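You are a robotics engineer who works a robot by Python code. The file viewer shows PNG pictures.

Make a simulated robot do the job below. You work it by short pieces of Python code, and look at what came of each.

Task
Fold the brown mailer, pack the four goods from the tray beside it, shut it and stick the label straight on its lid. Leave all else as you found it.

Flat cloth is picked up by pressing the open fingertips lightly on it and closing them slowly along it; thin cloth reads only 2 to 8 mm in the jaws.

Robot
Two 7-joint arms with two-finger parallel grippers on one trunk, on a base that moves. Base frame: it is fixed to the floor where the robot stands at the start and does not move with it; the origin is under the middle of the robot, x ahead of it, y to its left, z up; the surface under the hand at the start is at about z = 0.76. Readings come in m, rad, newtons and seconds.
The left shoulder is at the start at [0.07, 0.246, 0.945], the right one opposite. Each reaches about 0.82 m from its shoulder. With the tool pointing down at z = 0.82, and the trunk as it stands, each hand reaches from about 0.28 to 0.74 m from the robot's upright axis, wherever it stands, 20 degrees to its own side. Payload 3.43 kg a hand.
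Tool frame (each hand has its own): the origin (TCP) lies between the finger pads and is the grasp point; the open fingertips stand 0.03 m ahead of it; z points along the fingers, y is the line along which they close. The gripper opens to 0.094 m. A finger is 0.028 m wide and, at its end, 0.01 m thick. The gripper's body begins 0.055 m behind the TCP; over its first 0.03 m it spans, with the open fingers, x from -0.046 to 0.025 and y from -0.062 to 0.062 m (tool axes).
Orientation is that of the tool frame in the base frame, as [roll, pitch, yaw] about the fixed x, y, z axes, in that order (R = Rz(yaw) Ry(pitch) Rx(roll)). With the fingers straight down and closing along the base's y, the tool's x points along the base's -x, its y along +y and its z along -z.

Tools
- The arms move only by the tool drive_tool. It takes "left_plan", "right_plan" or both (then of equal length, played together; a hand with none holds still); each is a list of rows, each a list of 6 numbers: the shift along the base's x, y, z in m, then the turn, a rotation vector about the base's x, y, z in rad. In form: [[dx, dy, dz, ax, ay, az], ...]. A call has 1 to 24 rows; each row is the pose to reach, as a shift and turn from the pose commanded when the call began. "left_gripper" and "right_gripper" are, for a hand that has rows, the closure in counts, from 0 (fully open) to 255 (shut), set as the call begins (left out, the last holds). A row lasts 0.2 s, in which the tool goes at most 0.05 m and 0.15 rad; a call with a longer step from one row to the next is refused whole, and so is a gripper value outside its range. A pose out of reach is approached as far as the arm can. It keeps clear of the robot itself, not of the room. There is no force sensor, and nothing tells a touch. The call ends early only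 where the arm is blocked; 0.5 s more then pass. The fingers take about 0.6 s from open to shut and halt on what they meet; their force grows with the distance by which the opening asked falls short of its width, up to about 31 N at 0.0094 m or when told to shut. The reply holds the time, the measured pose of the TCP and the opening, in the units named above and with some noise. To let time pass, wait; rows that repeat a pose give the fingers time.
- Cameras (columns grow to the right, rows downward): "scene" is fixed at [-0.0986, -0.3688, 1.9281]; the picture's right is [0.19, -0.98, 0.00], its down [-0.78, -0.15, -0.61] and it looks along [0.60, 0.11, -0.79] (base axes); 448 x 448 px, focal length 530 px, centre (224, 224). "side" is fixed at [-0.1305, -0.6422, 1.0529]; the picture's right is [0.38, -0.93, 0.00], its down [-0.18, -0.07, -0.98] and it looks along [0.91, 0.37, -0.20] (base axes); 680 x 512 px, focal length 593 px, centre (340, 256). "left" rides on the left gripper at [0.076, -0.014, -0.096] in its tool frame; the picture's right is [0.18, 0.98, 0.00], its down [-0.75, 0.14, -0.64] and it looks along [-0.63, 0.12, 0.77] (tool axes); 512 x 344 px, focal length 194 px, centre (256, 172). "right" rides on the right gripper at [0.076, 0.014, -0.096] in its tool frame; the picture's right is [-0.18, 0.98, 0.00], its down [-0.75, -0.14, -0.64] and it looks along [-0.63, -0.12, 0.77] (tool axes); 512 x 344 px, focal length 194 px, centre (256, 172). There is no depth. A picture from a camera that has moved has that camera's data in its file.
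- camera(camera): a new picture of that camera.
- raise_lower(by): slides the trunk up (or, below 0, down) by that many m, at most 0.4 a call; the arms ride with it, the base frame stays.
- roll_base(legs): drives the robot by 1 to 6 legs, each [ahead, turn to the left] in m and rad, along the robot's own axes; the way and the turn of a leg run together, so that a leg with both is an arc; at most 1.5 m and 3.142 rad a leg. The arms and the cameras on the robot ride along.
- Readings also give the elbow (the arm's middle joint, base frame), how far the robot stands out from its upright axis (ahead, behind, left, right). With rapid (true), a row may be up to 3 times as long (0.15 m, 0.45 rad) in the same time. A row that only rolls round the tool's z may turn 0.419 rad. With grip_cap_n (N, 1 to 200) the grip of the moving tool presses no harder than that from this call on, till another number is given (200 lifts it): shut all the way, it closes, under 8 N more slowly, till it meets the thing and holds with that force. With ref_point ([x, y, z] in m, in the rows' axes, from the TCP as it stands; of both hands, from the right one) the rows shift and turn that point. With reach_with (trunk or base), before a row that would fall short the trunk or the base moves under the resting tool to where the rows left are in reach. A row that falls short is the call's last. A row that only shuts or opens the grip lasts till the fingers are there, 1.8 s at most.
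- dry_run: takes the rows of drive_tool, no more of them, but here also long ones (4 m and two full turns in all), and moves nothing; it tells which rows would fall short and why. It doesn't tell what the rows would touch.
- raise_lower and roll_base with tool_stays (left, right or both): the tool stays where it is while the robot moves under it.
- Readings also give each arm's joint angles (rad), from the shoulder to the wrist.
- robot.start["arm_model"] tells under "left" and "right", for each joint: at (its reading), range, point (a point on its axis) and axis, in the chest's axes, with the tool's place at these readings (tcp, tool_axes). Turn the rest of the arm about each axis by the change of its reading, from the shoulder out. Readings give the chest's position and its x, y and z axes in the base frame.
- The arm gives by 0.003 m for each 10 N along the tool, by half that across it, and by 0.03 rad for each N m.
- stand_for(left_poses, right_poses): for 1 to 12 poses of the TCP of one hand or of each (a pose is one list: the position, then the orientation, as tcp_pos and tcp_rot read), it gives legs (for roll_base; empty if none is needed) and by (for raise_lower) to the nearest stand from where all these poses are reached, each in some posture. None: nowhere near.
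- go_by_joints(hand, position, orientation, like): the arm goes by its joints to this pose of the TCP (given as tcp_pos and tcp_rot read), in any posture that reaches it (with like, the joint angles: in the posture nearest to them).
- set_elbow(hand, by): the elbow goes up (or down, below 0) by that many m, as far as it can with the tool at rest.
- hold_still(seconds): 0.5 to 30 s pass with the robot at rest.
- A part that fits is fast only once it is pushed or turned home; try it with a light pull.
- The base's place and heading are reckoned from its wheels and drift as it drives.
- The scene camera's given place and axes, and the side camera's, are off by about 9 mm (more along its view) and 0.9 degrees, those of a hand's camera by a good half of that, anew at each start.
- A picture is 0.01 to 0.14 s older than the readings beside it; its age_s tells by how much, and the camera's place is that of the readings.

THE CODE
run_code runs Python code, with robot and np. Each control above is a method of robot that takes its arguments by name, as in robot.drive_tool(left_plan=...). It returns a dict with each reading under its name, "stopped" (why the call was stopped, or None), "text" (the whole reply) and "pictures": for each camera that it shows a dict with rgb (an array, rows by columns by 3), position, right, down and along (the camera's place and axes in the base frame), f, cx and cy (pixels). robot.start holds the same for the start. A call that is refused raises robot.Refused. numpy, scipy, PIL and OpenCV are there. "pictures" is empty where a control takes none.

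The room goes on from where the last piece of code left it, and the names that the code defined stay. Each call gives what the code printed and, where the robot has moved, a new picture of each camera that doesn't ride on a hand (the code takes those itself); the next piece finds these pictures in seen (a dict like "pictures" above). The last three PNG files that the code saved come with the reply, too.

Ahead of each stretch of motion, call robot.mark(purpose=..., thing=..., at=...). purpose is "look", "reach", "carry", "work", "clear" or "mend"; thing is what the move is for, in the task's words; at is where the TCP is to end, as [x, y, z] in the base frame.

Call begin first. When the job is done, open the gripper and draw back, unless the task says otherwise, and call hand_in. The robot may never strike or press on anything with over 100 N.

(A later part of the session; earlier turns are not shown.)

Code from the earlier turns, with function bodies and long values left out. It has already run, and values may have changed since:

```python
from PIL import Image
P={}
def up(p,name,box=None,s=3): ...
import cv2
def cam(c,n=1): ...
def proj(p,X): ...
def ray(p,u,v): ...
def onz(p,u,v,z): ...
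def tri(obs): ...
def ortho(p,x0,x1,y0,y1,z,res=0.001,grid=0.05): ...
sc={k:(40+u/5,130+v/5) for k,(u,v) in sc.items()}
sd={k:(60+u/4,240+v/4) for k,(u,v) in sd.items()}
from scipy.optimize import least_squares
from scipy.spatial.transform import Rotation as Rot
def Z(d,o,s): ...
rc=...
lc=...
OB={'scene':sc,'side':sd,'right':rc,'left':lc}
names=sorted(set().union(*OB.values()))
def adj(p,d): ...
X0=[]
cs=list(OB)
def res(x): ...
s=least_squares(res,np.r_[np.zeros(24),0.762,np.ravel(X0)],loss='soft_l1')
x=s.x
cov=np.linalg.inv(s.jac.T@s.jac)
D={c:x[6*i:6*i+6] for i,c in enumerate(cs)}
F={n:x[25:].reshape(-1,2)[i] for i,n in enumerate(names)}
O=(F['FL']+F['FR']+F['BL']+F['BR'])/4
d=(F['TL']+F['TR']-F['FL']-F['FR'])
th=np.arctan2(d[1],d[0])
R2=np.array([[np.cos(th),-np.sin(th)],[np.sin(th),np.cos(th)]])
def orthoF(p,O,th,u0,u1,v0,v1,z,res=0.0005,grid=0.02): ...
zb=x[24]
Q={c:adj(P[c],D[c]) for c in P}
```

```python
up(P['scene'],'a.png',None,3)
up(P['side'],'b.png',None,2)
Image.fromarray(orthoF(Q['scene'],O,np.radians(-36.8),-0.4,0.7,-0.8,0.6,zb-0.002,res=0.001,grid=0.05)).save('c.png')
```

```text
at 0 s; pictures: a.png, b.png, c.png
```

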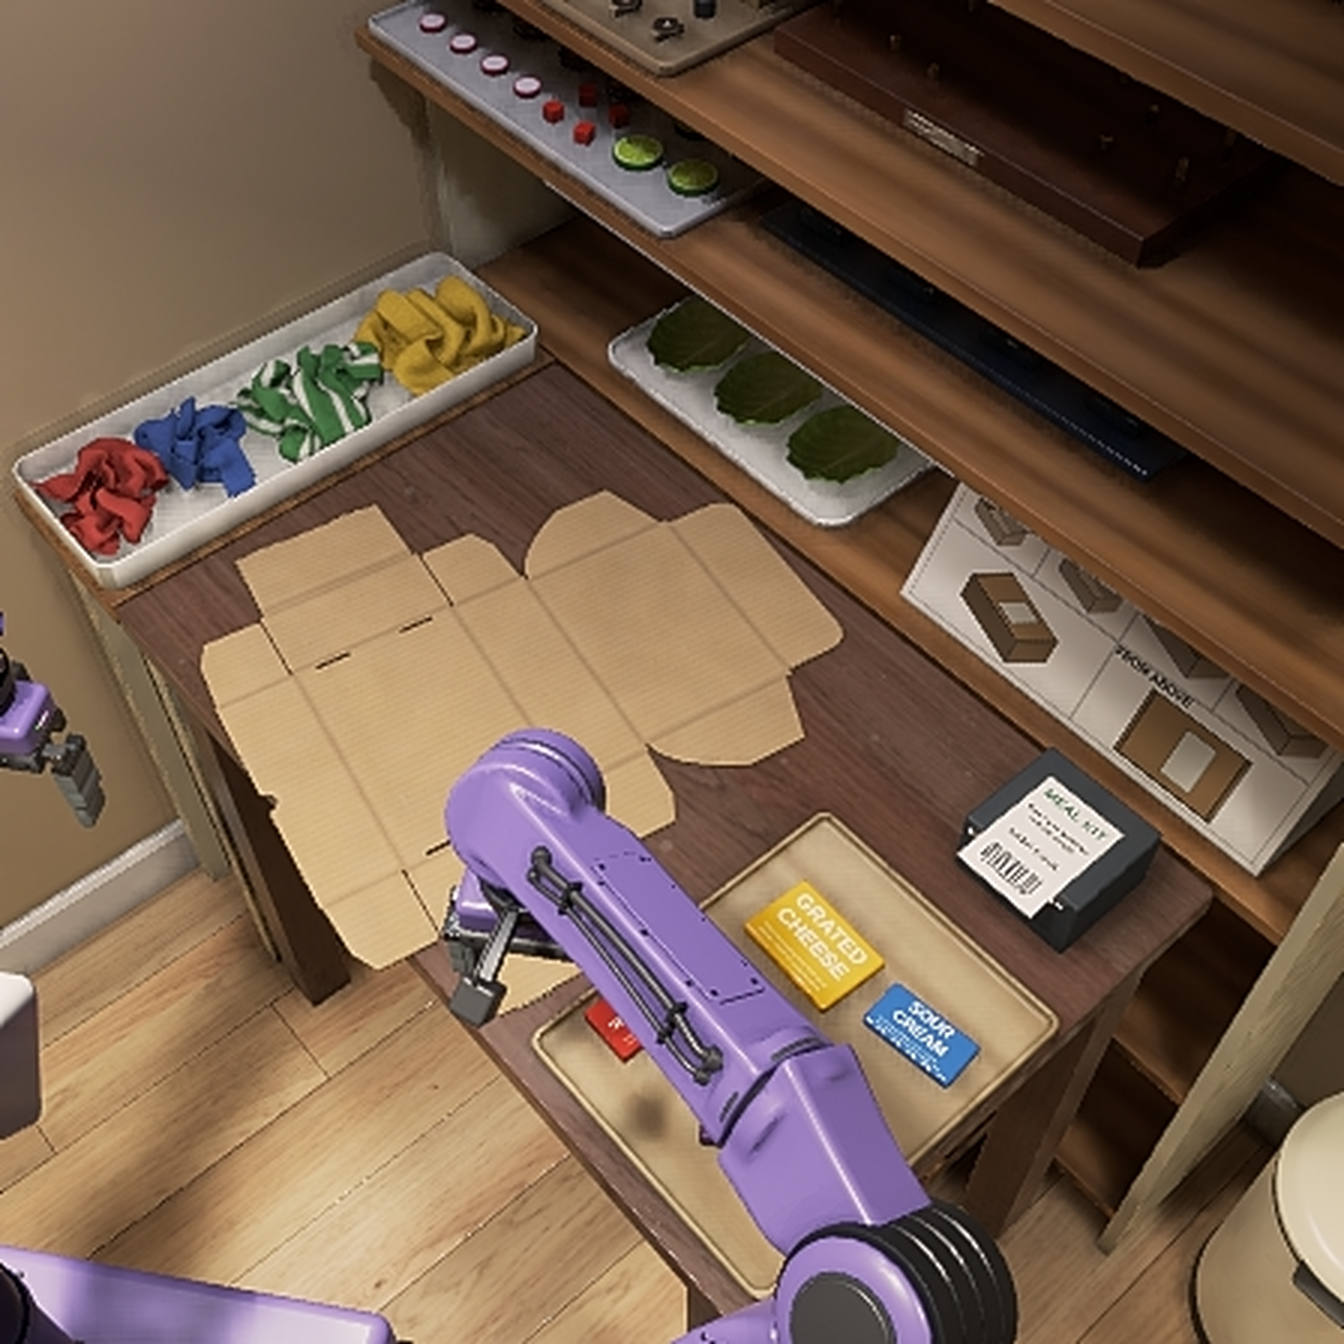

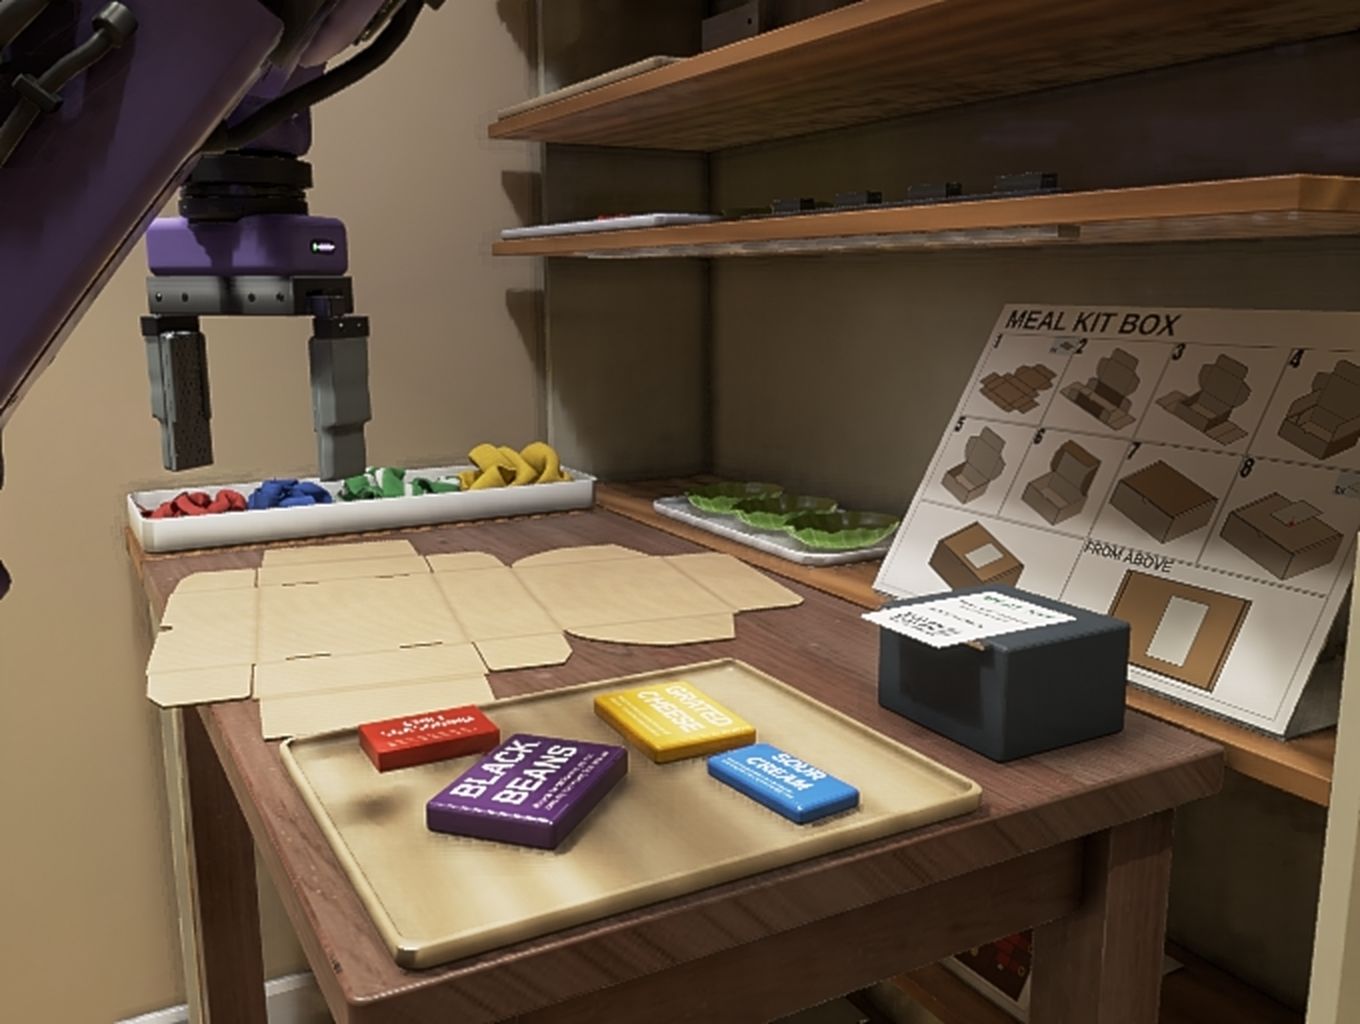

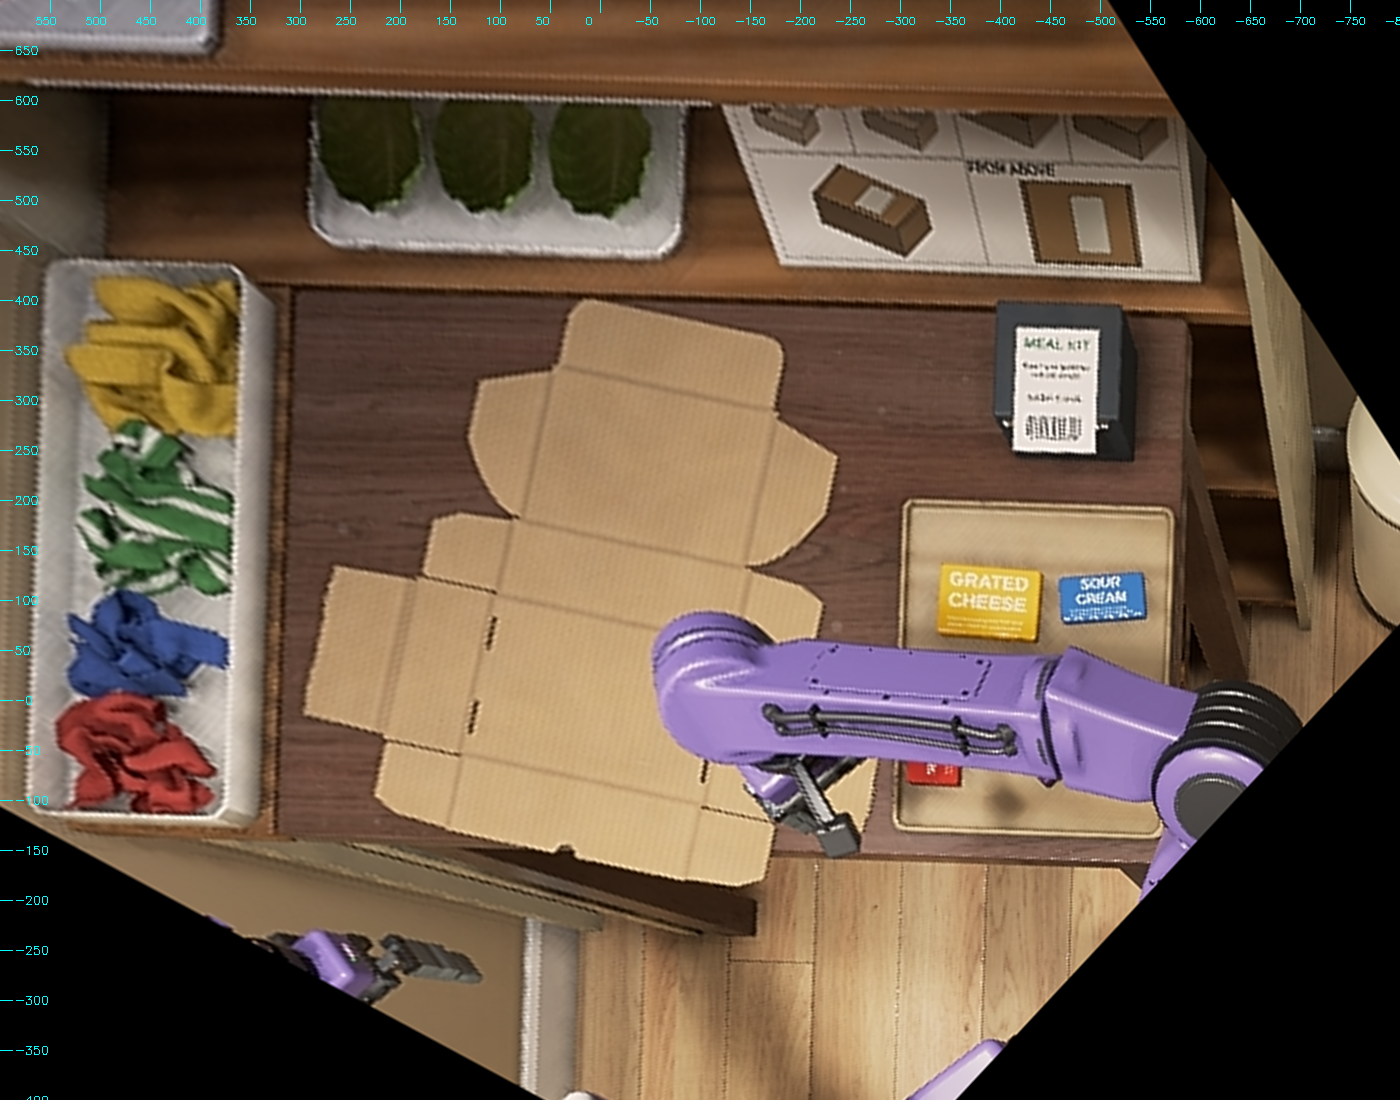

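```python
thT=np.radians(-38.6)
RT=Rot.from_euler('z',thT).as_matrix(); OT=np.array([O[0],O[1],0])
toT=lambda X:(np.asarray(X)-OT)@RT
def t2(a,b,n):
    X,e=tri([(Q['scene'],a[0]/3,a[1]/3),(Q['side'],b[0]/2,b[1]/2)]); print(n,toT(X).round(3),e); return X
LM={}
for n,a,b in [('shelf',(357,35),(492,242)),('tabBR',(1213,895),(1222,747)),('tabBL',(556,362),(596,508)),('labFL',(957,852),(863,615)),('labFR',(1032,918),(934,648)),('labBR',(1124,834),(1076,617)),('labBL',(1050,776),(1003,591)),('prFRb',(1062,953),(1000,763)),('prBRt',(1160,828),(1130,622)),('trayBL',(824,812),(733,657)),('trayFL',(533,1040),(280,740)),('cardBL',(902,594),(873,586)),('cardBR',(1256,876),(1283,740)),('chBL',(806,881),(666,679)),('chBR',(884,958),(756,730)),('chFR',(824,1004),(658,745)),('chFL',(745,922),(594,696)),('scBL',(897,984),(761,742)),('scBR',(979,1046),(860,790)),('scFR',(945,1080),(800,806)),('scFL',(864,1015),(708,757))]:
    LM[n]=t2(a,b,n)
print('wall base',toT(onz(Q['scene'],100/3,912/3,0)),toT(onz(Q['scene'],180/3,858/3,0)))
print('table front',[toT(onz(Q['scene'],u/3,v/3,zb-.002)).round(3) for u,v in [(116,608),(200,715),(410,962),(690,1285)]])
print('robot in T',toT([0,0,0]))
print('left tcp',toT(robot.start['left_tcp_pos']))
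AM=robot.start['arm_model']
def fk(h,q,full=False):
    m=AM[h]; R=np.eye(3); t=np.zeros(3); pts=[];ax=[]
    for i in range(7):
        p=np.array(m['point'][i]); a=np.array(m['axis'][i]); a=a/np.linalg.norm(a)
        pts.append(R@p+t); ax.append(R@a)
        Ri=Rot.from_rotvec(a*(q[i]-m['at'][i])).as_matrix()
        t=t+R@(p-Ri@p); R=R@Ri
    X=R@np.array(m['tcp'])+t; Rt=R@np.array(m['tool_axes']).T
    return (X,Rt,np.array(pts),np.array(ax)) if full else (X,Rt)
print(fk('left',robot.start['left_joint angles']))
up(P['side'],'a.png',(50,60,230,260),6)
```

```text
shelf [0.325 0.502 1.098] [array([ 0.2, -0.1]), array([-0.2,  0. ])]
tabBR [ 0.396 -0.573  0.76 ] [array([-0.2, -0. ]), array([ 0.4, -0. ])]
tabBL [0.389 0.313 0.768] [array([-1.9,  0.8]), array([ 2.6, -0.8])]
labFL [ 0.224 -0.427  0.834] [array([ 0.3, -0.1]), array([-0.5,  0.1])]
labFR [ 0.22  -0.505  0.834] [array([-1.1,  0.2]), array([ 2.2, -0.6])]
labBR [ 0.336 -0.505  0.836] [array([-0.3,  0. ]), array([ 0.6, -0.1])]
labBL [ 0.34  -0.43   0.834] [array([ 1.5, -0.3]), array([-2.7,  0.6])]
prFRb [ 0.256 -0.525  0.761] [array([-0.5,  0.1]), array([ 1. , -0.2])]
prBRt [ 0.367 -0.52   0.832] [array([ 0.2, -0. ]), array([-0.4,  0.1])]
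trayBL [ 0.201 -0.304  0.774] [array([ 0.2, -0.1]), array([-0.4,  0.1])]
trayFL [-0.121 -0.306  0.776] [array([-0.4,  0.3]), array([ 1.1, -0.4])]
cardBL [ 0.437 -0.172  0.768] [array([-0., -0.]), array([ 0.1, -0. ])]
cardBR [ 0.438 -0.586  0.76 ] [array([-0.2, -0. ]), array([ 0.4, -0.1])]
chBL [ 0.13  -0.345  0.784] [array([-2.3,  1. ]), array([ 4.5, -1.4])]
chBR [ 0.137 -0.437  0.775] [array([-0.2,  0.1]), array([ 0.5, -0.1])]
chFR [ 0.07  -0.435  0.779] [array([-0.4,  0.2]), array([ 0.9, -0.3])]
chFL [ 0.073 -0.34   0.779] [array([-0.4,  0.2]), array([ 0.8, -0.3])]
scBL [ 0.126 -0.46   0.778] [array([-0.5,  0.2]), array([ 1.1, -0.3])]
scBR [ 0.138 -0.539  0.776] [array([-0.1,  0. ]), array([ 0.2, -0.1])]
scFR [ 0.097 -0.541  0.777] [array([-0.1,  0. ]), array([ 0.2, -0.1])]
scFL [ 0.088 -0.462  0.777] [array([-0.3,  0.1]), array([ 0.7, -0.2])]
wall base [-0.26703277  0.56148878  0.        ] [-1.39204683e-01  5.65034166e-01 -2.22044605e-16]
table front [array([-0.142,  0.32 ,  0.761]), array([-0.148,  0.154,  0.761]), array([-0.15 , -0.18 ,  0.761]), array([-0.149, -0.524,  0.761])]
robot in T [-0.54586218 -0.43921012  0.        ]
left tcp [-0.31883775  0.06421356  0.9168    ]
(array([ 0.491083  ,  0.25174585, -0.02844441]), array([[-9.99999215e-01, -1.02331526e-03,  7.37161506e-04],
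       [-1.02326976e-03,  9.99999484e-01,  7.56616888e-05],
       [-7.37248545e-04,  7.48973209e-05, -9.99999735e-01]]))
at 0 s; pictures: a.png
```

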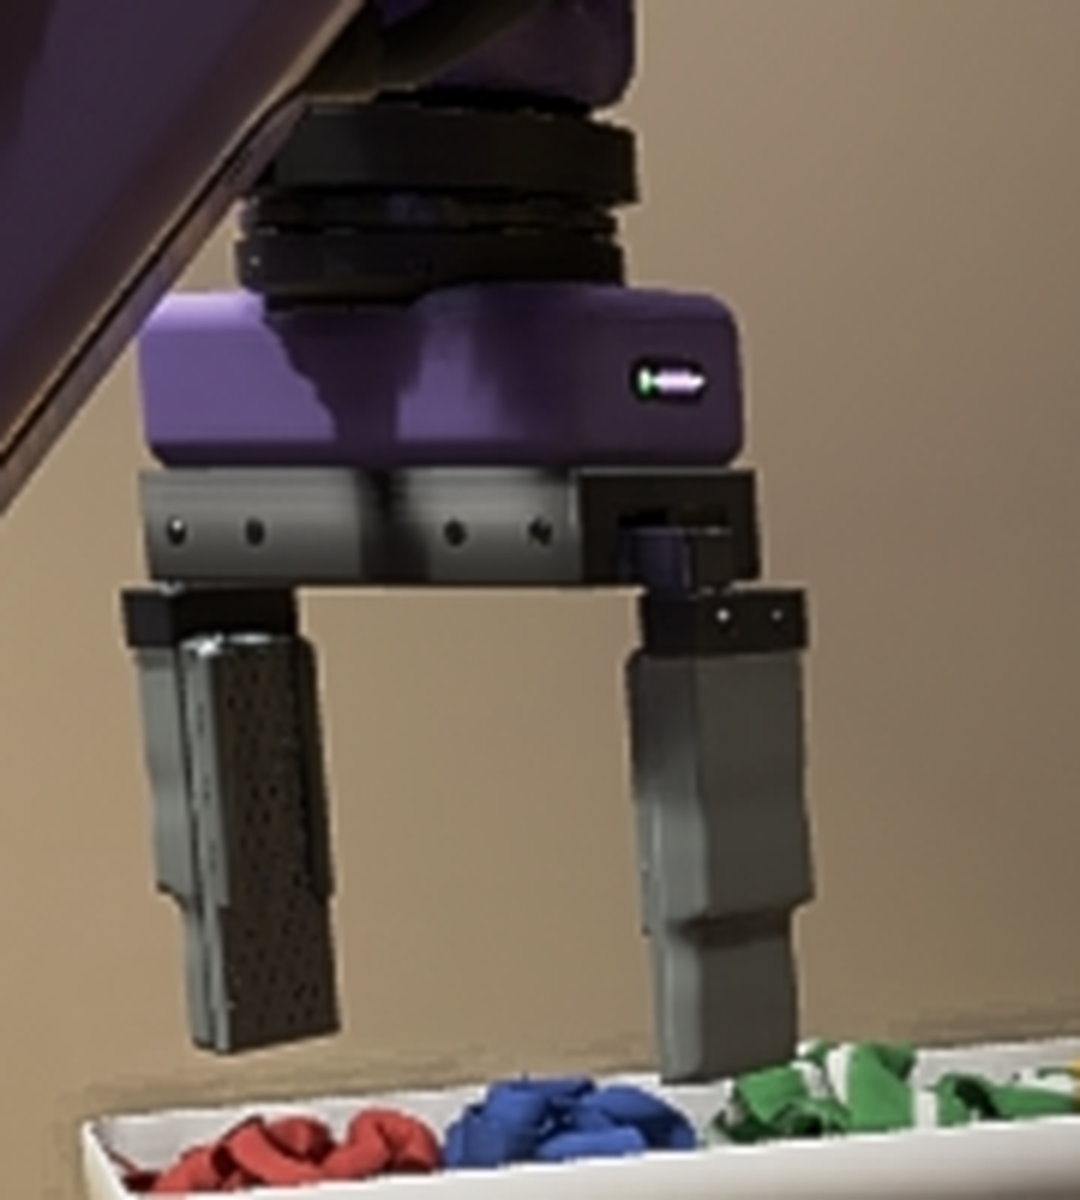

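```python
def rv(R): return Rot.from_matrix(R).as_rotvec()
def rot(a,deg):
    a=np.asarray(a,float); return Rot.from_rotvec(a/np.linalg.norm(a)*np.radians(deg)).as_matrix()
AX={h:np.array(AM[h]['axis'])/np.linalg.norm(AM[h]['axis'],axis=1)[:,None] for h in AM}
PT={h:np.array(AM[h]['point']) for h in AM}; RG={h:np.array(AM[h]['range']) for h in AM}
KK={h:[np.array([[0,-a[2],a[1]],[a[2],0,-a[0]],[-a[1],a[0],0]]) for a in AX[h]] for h in AM}
def fk(h,q):
    m=AM[h]; R=np.eye(3); t=np.zeros(3); pts=np.zeros((7,3));ax=np.zeros((7,3))
    for i in range(7):
        p=PT[h][i]; pts[i]=R@p+t; ax[i]=R@AX[h][i]; K=KK[h][i]; d=q[i]-m['at'][i]
        Ri=np.eye(3)+np.sin(d)*K+(1-np.cos(d))*K@K
        t=t+R@(p-Ri@p); R=R@Ri
    return R@np.array(m['tcp'])+t,R@np.array(m['tool_axes']).T,pts,ax
def ik(h,X,R,q0,it=60,mid=0.0):
    q=np.array(q0,float); lo,hi=RG[h].T
    for k in range(it):
        x,r,pts,ax=fk(h,q); e=np.r_[X-x,0.3*rv(R@r.T)]
        if np.linalg.norm(e)<3e-4 and (mid==0 or k>15): return q,True
        J=np.vstack([np.cross(ax,x-pts).T,0.3*ax.T])
        Jp=J.T@np.linalg.inv(J@J.T+1e-4*np.eye(6)); dq=Jp@e
        if mid and k<it-10:
            s=(2*q-lo-hi)/(hi-lo); dq+=(np.eye(7)-Jp@J)@(-mid*s**5)
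        dq*=min(1,0.4/max(1e-9,np.abs(dq).max())); q=np.clip(q+dq,lo,hi)
    x,r,_,_=fk(h,q); return q,np.linalg.norm(np.r_[X-x,0.3*rv(R@r.T)])<1.5e-3
def marg(h,q): return np.minimum(q-RG[h][:,0],RG[h][:,1]-q).min()
def frame(z,y):
    z=np.array(z,float);z/=np.linalg.norm(z);y=np.array(y,float);y-=z*(y@z);y/=np.linalg.norm(y);return np.c_[np.cross(y,z),y,z]
DOWN=frame([0,0,-1],[0,1,0])
rng=np.random.default_rng(0)
def sols(h,X,R,n=25):
    out=[]
    for i in range(n):
        q,ok=ik(h,X,R,rng.uniform(*RG[h].T),mid=0.5)
        if ok: out.append(q)
    return sorted(out,key=lambda q:-marg(h,q))
# front wall pinch, robot at T(-0.56,-0.04)
for zc in (1.05,1.2):
  C=np.array([-0.56,-0.04,zc])
  for h,yaw in (('right',20),('right',45),('left',-45)):
    for sg in (1,-1):
      R0=frame(rot([0,0,1],yaw)@[1,0,0],[0,0,sg]); RB=rot([0,0,1],-10.6); ax=RB@[0,1,0]; c=RB@[-0.0805,0,0]+[0,0,0.762]
      X0=RB@[-0.142,-0.085,0]+[0,0,0.762]-0.03*R0[:,2]
      best=[]
      for q in sols(h,X0-C,R0,12)[:4]:
        q1=q;m=marg(h,q);ok=True
        for a in range(10,121,10):
            Ra=rot(ax,a); q1,o=ik(h,c+Ra@(X0-c)-C,Ra@R0,q1,it=30,mid=0.3); ok&=o; m=min(m,marg(h,q1))
        if ok: best.append((round(m,2),q.round(2),q1.round(2),fk(h,q)[2][3].round(2)))
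      print(zc,h,yaw,sg,sorted(best,key=lambda b:-b[0])[:1])
```

```text
1.05 right 20 1 [(np.float64(0.05), array([ 0.89,  0.65,  1.11,  2.15, -1.56,  1.76, -0.24]), array([ 1.49,  0.61,  1.49,  1.43,  1.82,  1.49, -1.01]), array([ 0.25, -0.4 , -0.16]))]
1.05 right 20 -1 [(np.float64(0.05), array([ 0.67,  0.71,  1.33,  2.15, -1.58,  1.57,  2.9 ]), array([1.48, 0.61, 1.5 , 1.43, 1.8 , 1.5 , 2.13]), array([ 0.21, -0.41, -0.19]))]
1.05 right 45 1 [(np.float64(0.12), array([ 0.3 ,  0.97,  1.84,  2.17,  1.78, -0.61, -2.44]), array([ 1.18,  0.83,  1.72,  1.63,  2.03,  1.11, -1.03]), array([ 0.13, -0.47, -0.18]))]
1.05 right 45 -1 [(np.float64(0.12), array([ 1.06,  0.9 ,  1.04,  2.17,  2.12, -1.07,  0.92]), array([1.24, 0.84, 1.65, 1.63, 2.09, 1.08, 2.09]), array([ 0.24, -0.46, -0.11]))]
1.05 left -45 1 [(np.float64(0.14), array([ 1.41,  0.54,  0.68,  2.13, -1.48,  1.48, -2.86]), array([ 1.74,  0.16,  0.99,  1.05,  0.15, -1.61, -0.6 ]), array([ 0.32,  0.38, -0.06]))]
1.05 left -45 -1 [(np.float64(0.14), array([ 1.56,  0.34,  0.52,  2.13, -1.45,  1.71,  0.31]), array([ 1.92, -0.02,  0.58,  1.05,  0.61, -1.59,  2.3 ]), array([ 0.35,  0.33, -0.03]))]
1.2 right 20 1 [(np.float64(0.38), array([ 0.37,  0.53,  1.46,  1.58, -1.84,  1.41,  0.16]), array([ 1.21,  0.48,  1.47,  1.19,  1.77,  1.35, -1.18]), array([ 0.16, -0.37, -0.25]))]
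1.2 right 20 -1 []
1.2 right 45 1 [(np.float64(0.51), array([ 0.91,  0.55,  0.87,  1.6 ,  2.08, -1.37, -1.81]), array([ 0.89,  0.66,  1.77,  1.31,  1.99,  1.1 , -1.34]), array([ 0.26, -0.38, -0.17]))]
1.2 right 45 -1 [(np.float64(0.51), array([ 0.35,  0.71,  1.63,  1.6 , -2.19,  0.87, -2.36]), array([ 1.21,  0.64,  1.29,  1.31, -0.14, -0.95, -1.01]), array([ 0.15, -0.41, -0.22]))]
1.2 left -45 1 [(np.float64(0.36), array([ 0.93,  0.44,  0.83,  1.56, -1.74,  1.41, -2.64]), array([ 1.36,  0.01,  1.04,  0.66, -0.01, -1.6 , -0.77]), array([ 0.28,  0.35, -0.18]))]
1.2 left -45 -1 [(np.float64(0.31), array([ 0.5 ,  0.62,  1.43,  1.56, -2.02,  0.97,  0.64]), array([ 1.47, -0.09,  0.61,  0.66,  0.44, -1.56,  2.21]), array([ 0.19,  0.39, -0.22]))]
at 0 s; pictures: none, as the robot has not moved
```

```python
r=robot.camera(camera='left'); print(r.keys()); print(r['text'][:600])
def eul(e): return Rot.from_euler('xyz',e).as_matrix()
def meas(n=6):
    rs=[robot.camera(camera='left') for i in range(n)]; out={}
    for h in('left','right'):
        out[h]=(np.mean([r[h+'_tcp_pos'] for r in rs],0),Rot.from_euler('xyz',[r[h+'_tcp_rot'] for r in rs]).mean().as_matrix())
        out[h+'_sd']=np.std([r[h+'_tcp_pos'] for r in rs],0); out[h+'_w']=np.mean([r[h+'_width'] for r in rs]); out[h+'_q']=np.mean([r[h+'_joint angles'] for r in rs],0)
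    out['r']=rs[-1]
    return out
try:
    m=meas(10); print(m['left'],m['left_sd'],m['right'])
except Exception as e: print('ERR',e)
d=robot.dry_run(left_plan=[[-0.11,-0.08,0.05,0,0,0]]); print(d)
```

```text
dict_keys(['stopped', 'text', 'taken', 'pictures'])
taken
ERR 'left_tcp_pos'
{'stopped': None, 'text': 'every row is in reach', 'every row is in reach': '', 'pictures': {}}
at 0 s; pictures: scene, side
```

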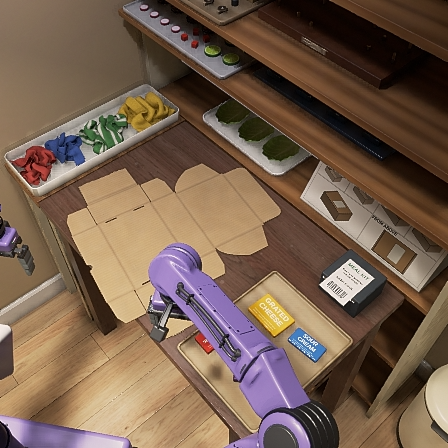

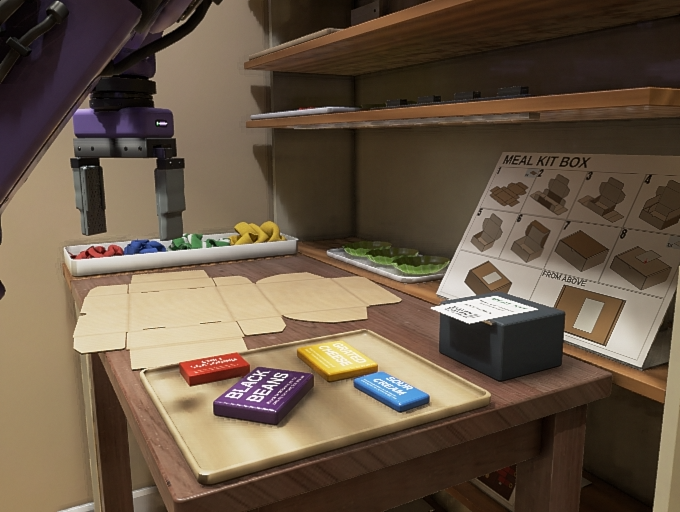

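```python
for c in ('left','right'):
    ps=[robot.camera(camera=c)['pictures'][c] for i in range(8)]
    print(np.array([p['position'] for p in ps]).round(4)); print(np.array([p['along'] for p in ps]).round(4))
    s=robot.start; R=eul(s[c+'_tcp_rot']); X=np.array(s[c+'_tcp_pos'])
    print('mount',R.T@(np.mean([p['position'] for p in ps],0)-X),[ (R.T@np.mean([p[k] for p in ps],0)).round(4) for k in('right','down','along')])
up(P['right'],'a.png',(150,100,400,260),6)
up(P['left'],'b.png',(130,100,400,260),6)
```

```text
[[0.4137 0.2365 1.0118]
 [0.4137 0.2365 1.0118]
 [0.4137 0.2365 1.0118]
 [0.4137 0.2365 1.0118]
 [0.4137 0.2365 1.0118]
 [0.4137 0.2365 1.0118]
 [0.4137 0.2365 1.0118]
 [0.4137 0.2365 1.0118]]
[[ 0.6312  0.119  -0.7664]
 [ 0.6312  0.119  -0.7664]
 [ 0.6312  0.119  -0.7664]
 [ 0.6312  0.119  -0.7664]
 [ 0.6312  0.119  -0.7664]
 [ 0.6312  0.119  -0.7664]
 [ 0.6312  0.119  -0.7664]
 [ 0.6312  0.119  -0.7664]]
mount [ 0.07769588 -0.01540245 -0.09506863] [array([ 0.1846,  0.9828, -0.0019]), array([-0.7541,  0.1405, -0.6417]), array([-0.6304,  0.1198,  0.767 ])]
[[ 0.2978 -0.1844  1.074 ]
 [ 0.2978 -0.1844  1.074 ]
 [ 0.2978 -0.1844  1.074 ]
 [ 0.2978 -0.1844  1.074 ]
 [ 0.2978 -0.1844  1.074 ]
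 [ 0.2978 -0.1844  1.074 ]
 [ 0.2978 -0.1844  1.074 ]
 [ 0.2978 -0.1844  1.074 ]]
[[ 0.633  -0.1159 -0.7654]
 [ 0.633  -0.1159 -0.7654]
 [ 0.633  -0.1159 -0.7654]
 [ 0.633  -0.1159 -0.7654]
 [ 0.633  -0.1159 -0.7654]
 [ 0.633  -0.1159 -0.7654]
 [ 0.633  -0.1159 -0.7654]
 [ 0.633  -0.1159 -0.7654]]
mount [ 0.07749919  0.01269541 -0.09668843] [array([-0.1829,  0.9831, -0.004 ]), array([-0.7536, -0.1428, -0.6417]), array([-0.6314, -0.1143,  0.767 ])]
at 0 s; pictures: a.png, b.png
```

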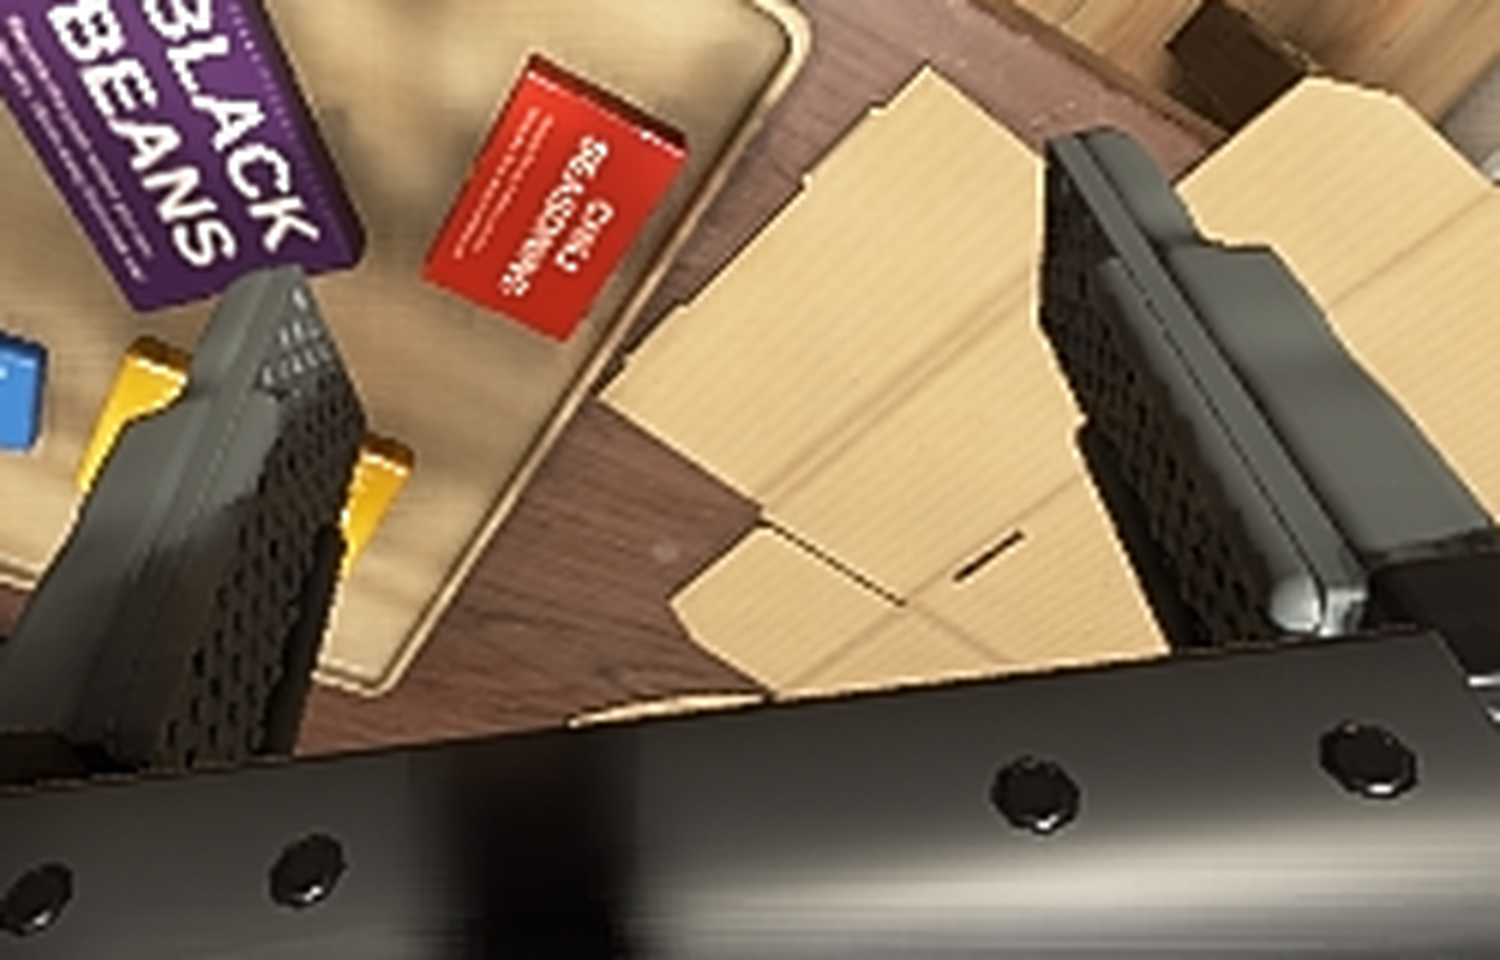

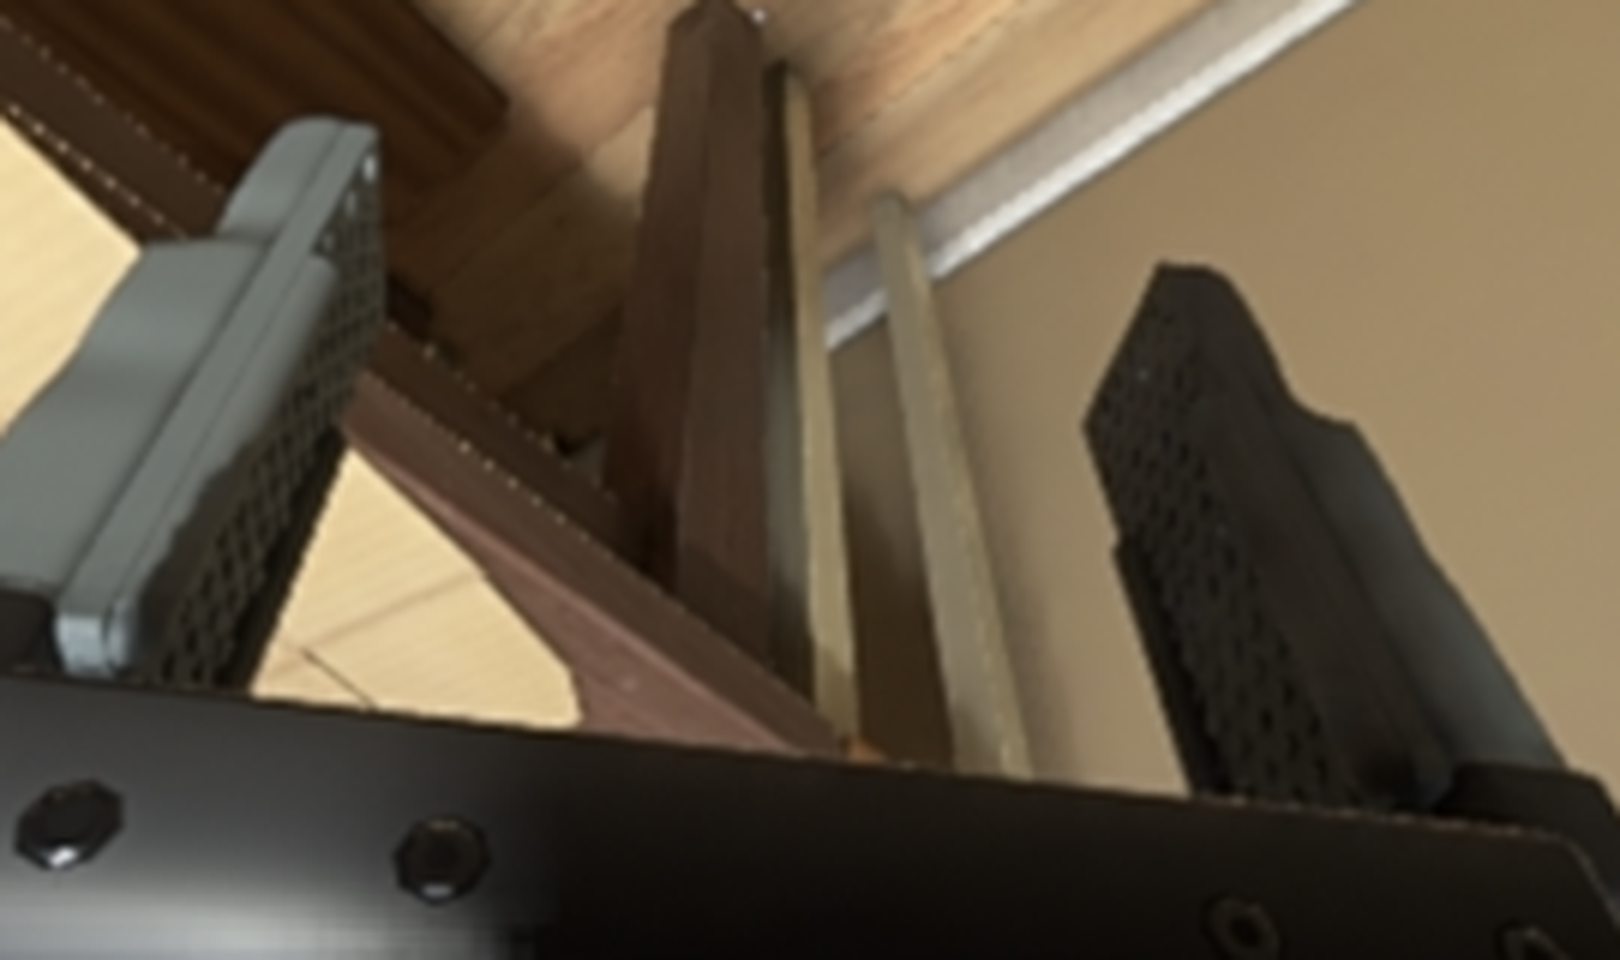

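```python
def orth(M):
    U,_,V=np.linalg.svd(M); return U@V
MNT={'left':(np.array([0.076,-0.014,-0.096]),orth(np.array([[0.184,0.983,0],[-0.754,0.141,-0.642],[-0.631,0.118,0.767]]).T)),
     'right':(np.array([0.076,0.014,-0.096]),orth(np.array([[-0.184,0.983,0],[-0.754,-0.141,-0.642],[-0.631,-0.118,0.767]]).T))}
def camR(p): return np.c_[p['right'],p['down'],p['along']]
def tool_of(p,h):
    R=orth(camR(p))@MNT[h][1].T; return np.array(p['position'])-R@MNT[h][0],R
def mk(p,pos,R):
    q=dict(p); q['position']=pos; q['right'],q['down'],q['along']=R.T; return q
def hadj(p,h,d):
    X,R=tool_of(p,h); return mk(p,X+R@(MNT[h][0]+d[:3]),R@Rot.from_rotvec(d[3:]).as_matrix()@MNT[h][1])
def tcam(h,d): return mk(P[h],MNT[h][0]+d[:3],Rot.from_rotvec(d[3:]).as_matrix()@MNT[h][1])
TIP={'right':Z({(1,1):(1046,143),(-1,1):(1038,320),(1,-1):(298,268),(-1,-1):(366,420)},(150,100),6),
     'left':Z({(1,-1):(376,128),(-1,-1):(385,315),(1,1):(1160,264),(-1,1):(1086,428)},(130,100),6)}
def res(x):
    r=[];z=x[24];xw,zt=x[25:27];X=x[27:].reshape(-1,2)
    r+=[(xw-0.013)/0.002,(zt-0.03)/0.001]
    for i,c in enumerate(cs):
        d=x[6*i:6*i+6]; q=adj(P[c],d) if i<2 else hadj(P[c],c,d); s=1 if i<2 else .55
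        r+=list(d[:3]/(0.006*s))+list(d[3:]/(0.009*s))
        for n,uv in OB[c].items(): r+=list((proj(q,[*X[names.index(n)],z])-uv)/0.4)
        if i>=2:
            for (sx,sy),uv in TIP[c].items(): r+=list((proj(tcam(c,d),[sx*xw,sy*0.047,zt])-uv)/0.6)
    return np.array(r)
s=least_squares(res,np.r_[np.zeros(24),0.762,0.013,0.03,np.ravel(X0.tolist() if False else [F[n] for n in names])],loss='soft_l1')
x=s.x; print(x[24:27],np.sqrt(np.mean(s.fun**2)))
D={c:x[6*i:6*i+6] for i,c in enumerate(cs)}
for c in D: print(c,D[c].round(4))
for c in TIP: print(c,[(proj(tcam(c,D[c]),[sx*x[25],sy*0.047,x[26]])-uv).round(1) for (sx,sy),uv in TIP[c].items()])
F={n:x[27:].reshape(-1,2)[i] for i,n in enumerate(names)}
print((F['FL']+F['FR']+F['BL']+F['BR'])/4, np.linalg.norm(F['SLf']-F['SRf']))
print(tool_of(P['left'],'left'),tool_of(P['right'],'right'))
```

```text
[0.76017111 0.01293873 0.0299833 ] 0.6692194458918813
scene [-0.0055 -0.0018  0.0054  0.003  -0.0113 -0.0083]
side [ 0.0011 -0.0073 -0.0053  0.0073 -0.0037  0.0024]
right [ 0.0069 -0.0043 -0.0029 -0.0028  0.0045 -0.0041]
left [ 0.0017 -0.0016  0.0035  0.0013  0.0011 -0.0004]
right [array([-0. ,  0.1]), array([-0.1,  0.1]), array([ 0.1, -0.3]), array([-0.3, -0. ])]
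left [array([0.3, 0.3]), array([-0.5,  0.4]), array([ 0.4, -0.2]), array([-0.1, -0.8])]
[6.98606781e-01 1.35893414e-04] 0.5691991064984546
(array([0.48974397, 0.25062254, 0.91585278]), array([[-9.99999879e-01, -1.22251744e-04,  4.75912985e-04],
       [-1.21689986e-04,  9.99999296e-01,  1.18023004e-03],
       [-4.76056935e-04,  1.18017199e-03, -9.99999190e-01]])) (array([ 0.37406759, -0.19814258,  0.97817518]), array([[-0.9999954 , -0.00163646,  0.00255238],
       [-0.00163292,  0.9999977 ,  0.00138845],
       [-0.00255465,  0.00138428, -0.99999578]]))
at 0 s; pictures: none, as the robot has not moved
```

```python
O=(F['FL']+F['FR']+F['BL']+F['BR'])/4; zb=x[24]
d=(F['TL']+F['TR']-F['FL']-F['FR']); th=np.arctan2(d[1],d[0]); OT=np.array([O[0],O[1],0])
Q={c:(adj(P[c],D[c]) if c in('scene','side') else hadj(P[c],c,D[c])) for c in P}
P0=dict(P); Q0=dict(Q); F0=dict(F)
fromT=lambda X:RT@np.asarray(X,float)+OT
def legs_end(p,legs):
    x,y,h=p
    for L,t in legs:
        k=L*np.sinc(t/2/np.pi); x+=k*np.cos(h+t/2); y+=k*np.sin(h+t/2); h+=t
    return np.array([x,y,h])
tg=fromT([-0.60,-0.03,0])
f=lambda v:legs_end([0,0,0],[[0.10,v[0]],[v[1],0],[0.08,v[2]]])-[tg[0],tg[1],thT]
v=least_squares(f,[1.2,0.25,-1.9]).x; print(v,tg)
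robot.mark(purpose='reach',thing='brown mailer',at=list(fromT([-0.2,0.13,0.97])))
r=robot.drive_tool(left_plan=[list(np.r_[np.array([-0.11,-0.08,0.05])*k/4,0,0,0]) for k in range(1,5)])
r=robot.roll_base(legs=[[0.10,v[0]],[v[1],0],[0.08,v[2]]]); print(r['text'])
if not r['stopped']:
    r=robot.raise_lower(by=0.25,tool_stays='both'); print(r['text'])
```

```text
[ 1.3095211   0.28287497 -1.98321819] [0.21097811 0.35101804 0.        ]
time_s: 11.7
left_tcp_pos: [0.6129, 0.2762, 0.9667]
left_tcp_rot: [3.14, -0.002, 2.551]
left_width: 0.0941
left_joint angles: [2.962, 0.618, 0.677, 2.019, -0.077, -1.707, 1.326]
left_elbow: [0.5359, 0.6022, 1.1829]
right_tcp_pos: [0.4038, -0.0257, 0.9772]
right_tcp_rot: [3.141, 0.002, 2.552]
right_width: 0.0941
right_joint angles: [2.962, 0.749, 0.707, 2.035, -0.099, -1.834, 1.398]
right_elbow: [0.0729, -0.0824, 1.163]
trunk travel left (down, up): [-0.525, 0.315]
robot x, y, heading: [0.2062, 0.3452, -0.593]
stands out: [0.435, 0.272, 0.476, 0.507]
chest position: [0.2016, 0.348, 0.944]
chest axes: [[0.8298, -0.5581, 0.0], [0.5581, 0.8298, -0.0002], [0.0002, 0.0002, 1.0]]
time_s: 15.8
left_tcp_pos: [0.6124, 0.2765, 0.9671]
left_tcp_rot: [3.14, -0.002, 2.551]
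left_width: 0.0941
left_joint angles: [2.482, 0.536, 0.503, 2.258, -0.88, -0.937, 1.363]
left_elbow: [0.6178, 0.5253, 1.3786]
right_tcp_pos: [0.4035, -0.0246, 0.9762]
right_tcp_rot: [3.141, 0.0, 2.552]
right_width: 0.0941
right_joint angles: [2.463, 0.775, 0.545, 2.306, -0.963, -1.141, 1.428]
right_elbow: [0.147, -0.1414, 1.3495]
trunk travel left (down, up): [-0.775, 0.065]
robot x, y, heading: [0.2062, 0.3452, -0.593]
stands out: [0.436, 0.272, 0.456, 0.514]
chest position: [0.2017, 0.3464, 1.1937]
chest axes: [[0.8298, -0.558, -0.0001], [0.558, 0.8298, 0.0001], [0.0, -0.0001, 1.0]]
at 16 s; pictures: scene, side
```

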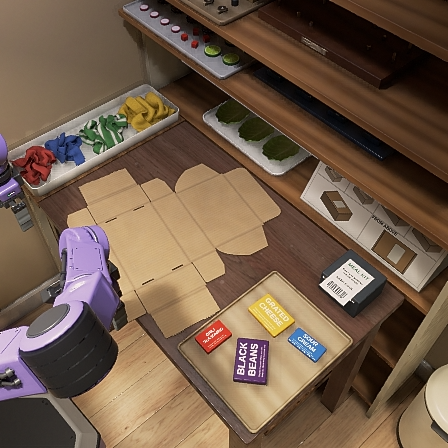

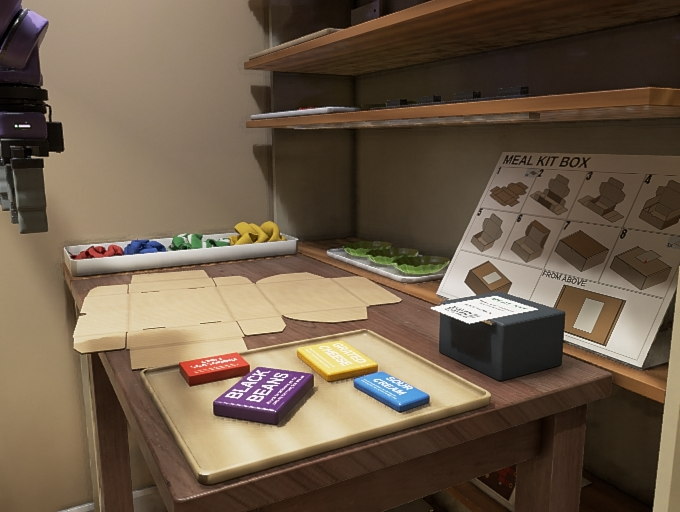

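```python
last=r
def shots(n=6,cs_=('scene','side','left','right')):
    return {c:cam(c,n) for c in cs_}
P1=shots()
def cal(p,c): return adj(p,D[c]) if c in('scene','side') else hadj(p,c,D[c])
def overlay(p,segs,box=None,s=3,col=(0,255,255),pts=None):
    im=Image.fromarray(p['rgb']); box=box or (0,0,im.width,im.height)
    im=np.array(im.crop(box).resize((int((box[2]-box[0])*s),int((box[3]-box[1])*s)),Image.LANCZOS))
    for poly in segs:
        poly=np.asarray(poly,float)
        for a,b in zip(poly[:-1],poly[1:]):
            L=a+(b-a)*np.linspace(0,1,12)[:,None]; L=L[((L-p['position'])@p['along'])>0.01]
            if len(L)>1:
                uv=(proj(p,L)-box[:2])*s; cv2.polylines(im,[np.clip(uv*8,-1e6,1e6).astype(np.int32)],False,col,1,cv2.LINE_AA,3)
    for n,X in (pts or {}).items():
        if (X-p['position'])@p['along']<0.01: continue
        u,v=(proj(p,X)-box[:2])*s
        if abs(u)<5000 and abs(v)<5000: cv2.circle(im,(int(u),int(v)),3,(255,0,0),1); cv2.putText(im,str(n),(int(u)+5,int(v)-5),0,.45,(255,0,0),1)
    return im
def sv(im,n): Image.fromarray(im).save(n)
pts={n:np.r_[F[n],zb] for n in names}
sv(overlay(cal(P1['left'],'left'),[],None,3,pts=pts),'a.png')
sv(overlay(cal(P1['right'],'right'),[],None,3,pts=pts),'b.png')
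up(P1['scene'],'c.png',(0,130,400,448),4)
```

```text
at 16 s; pictures: a.png, b.png, c.png
```

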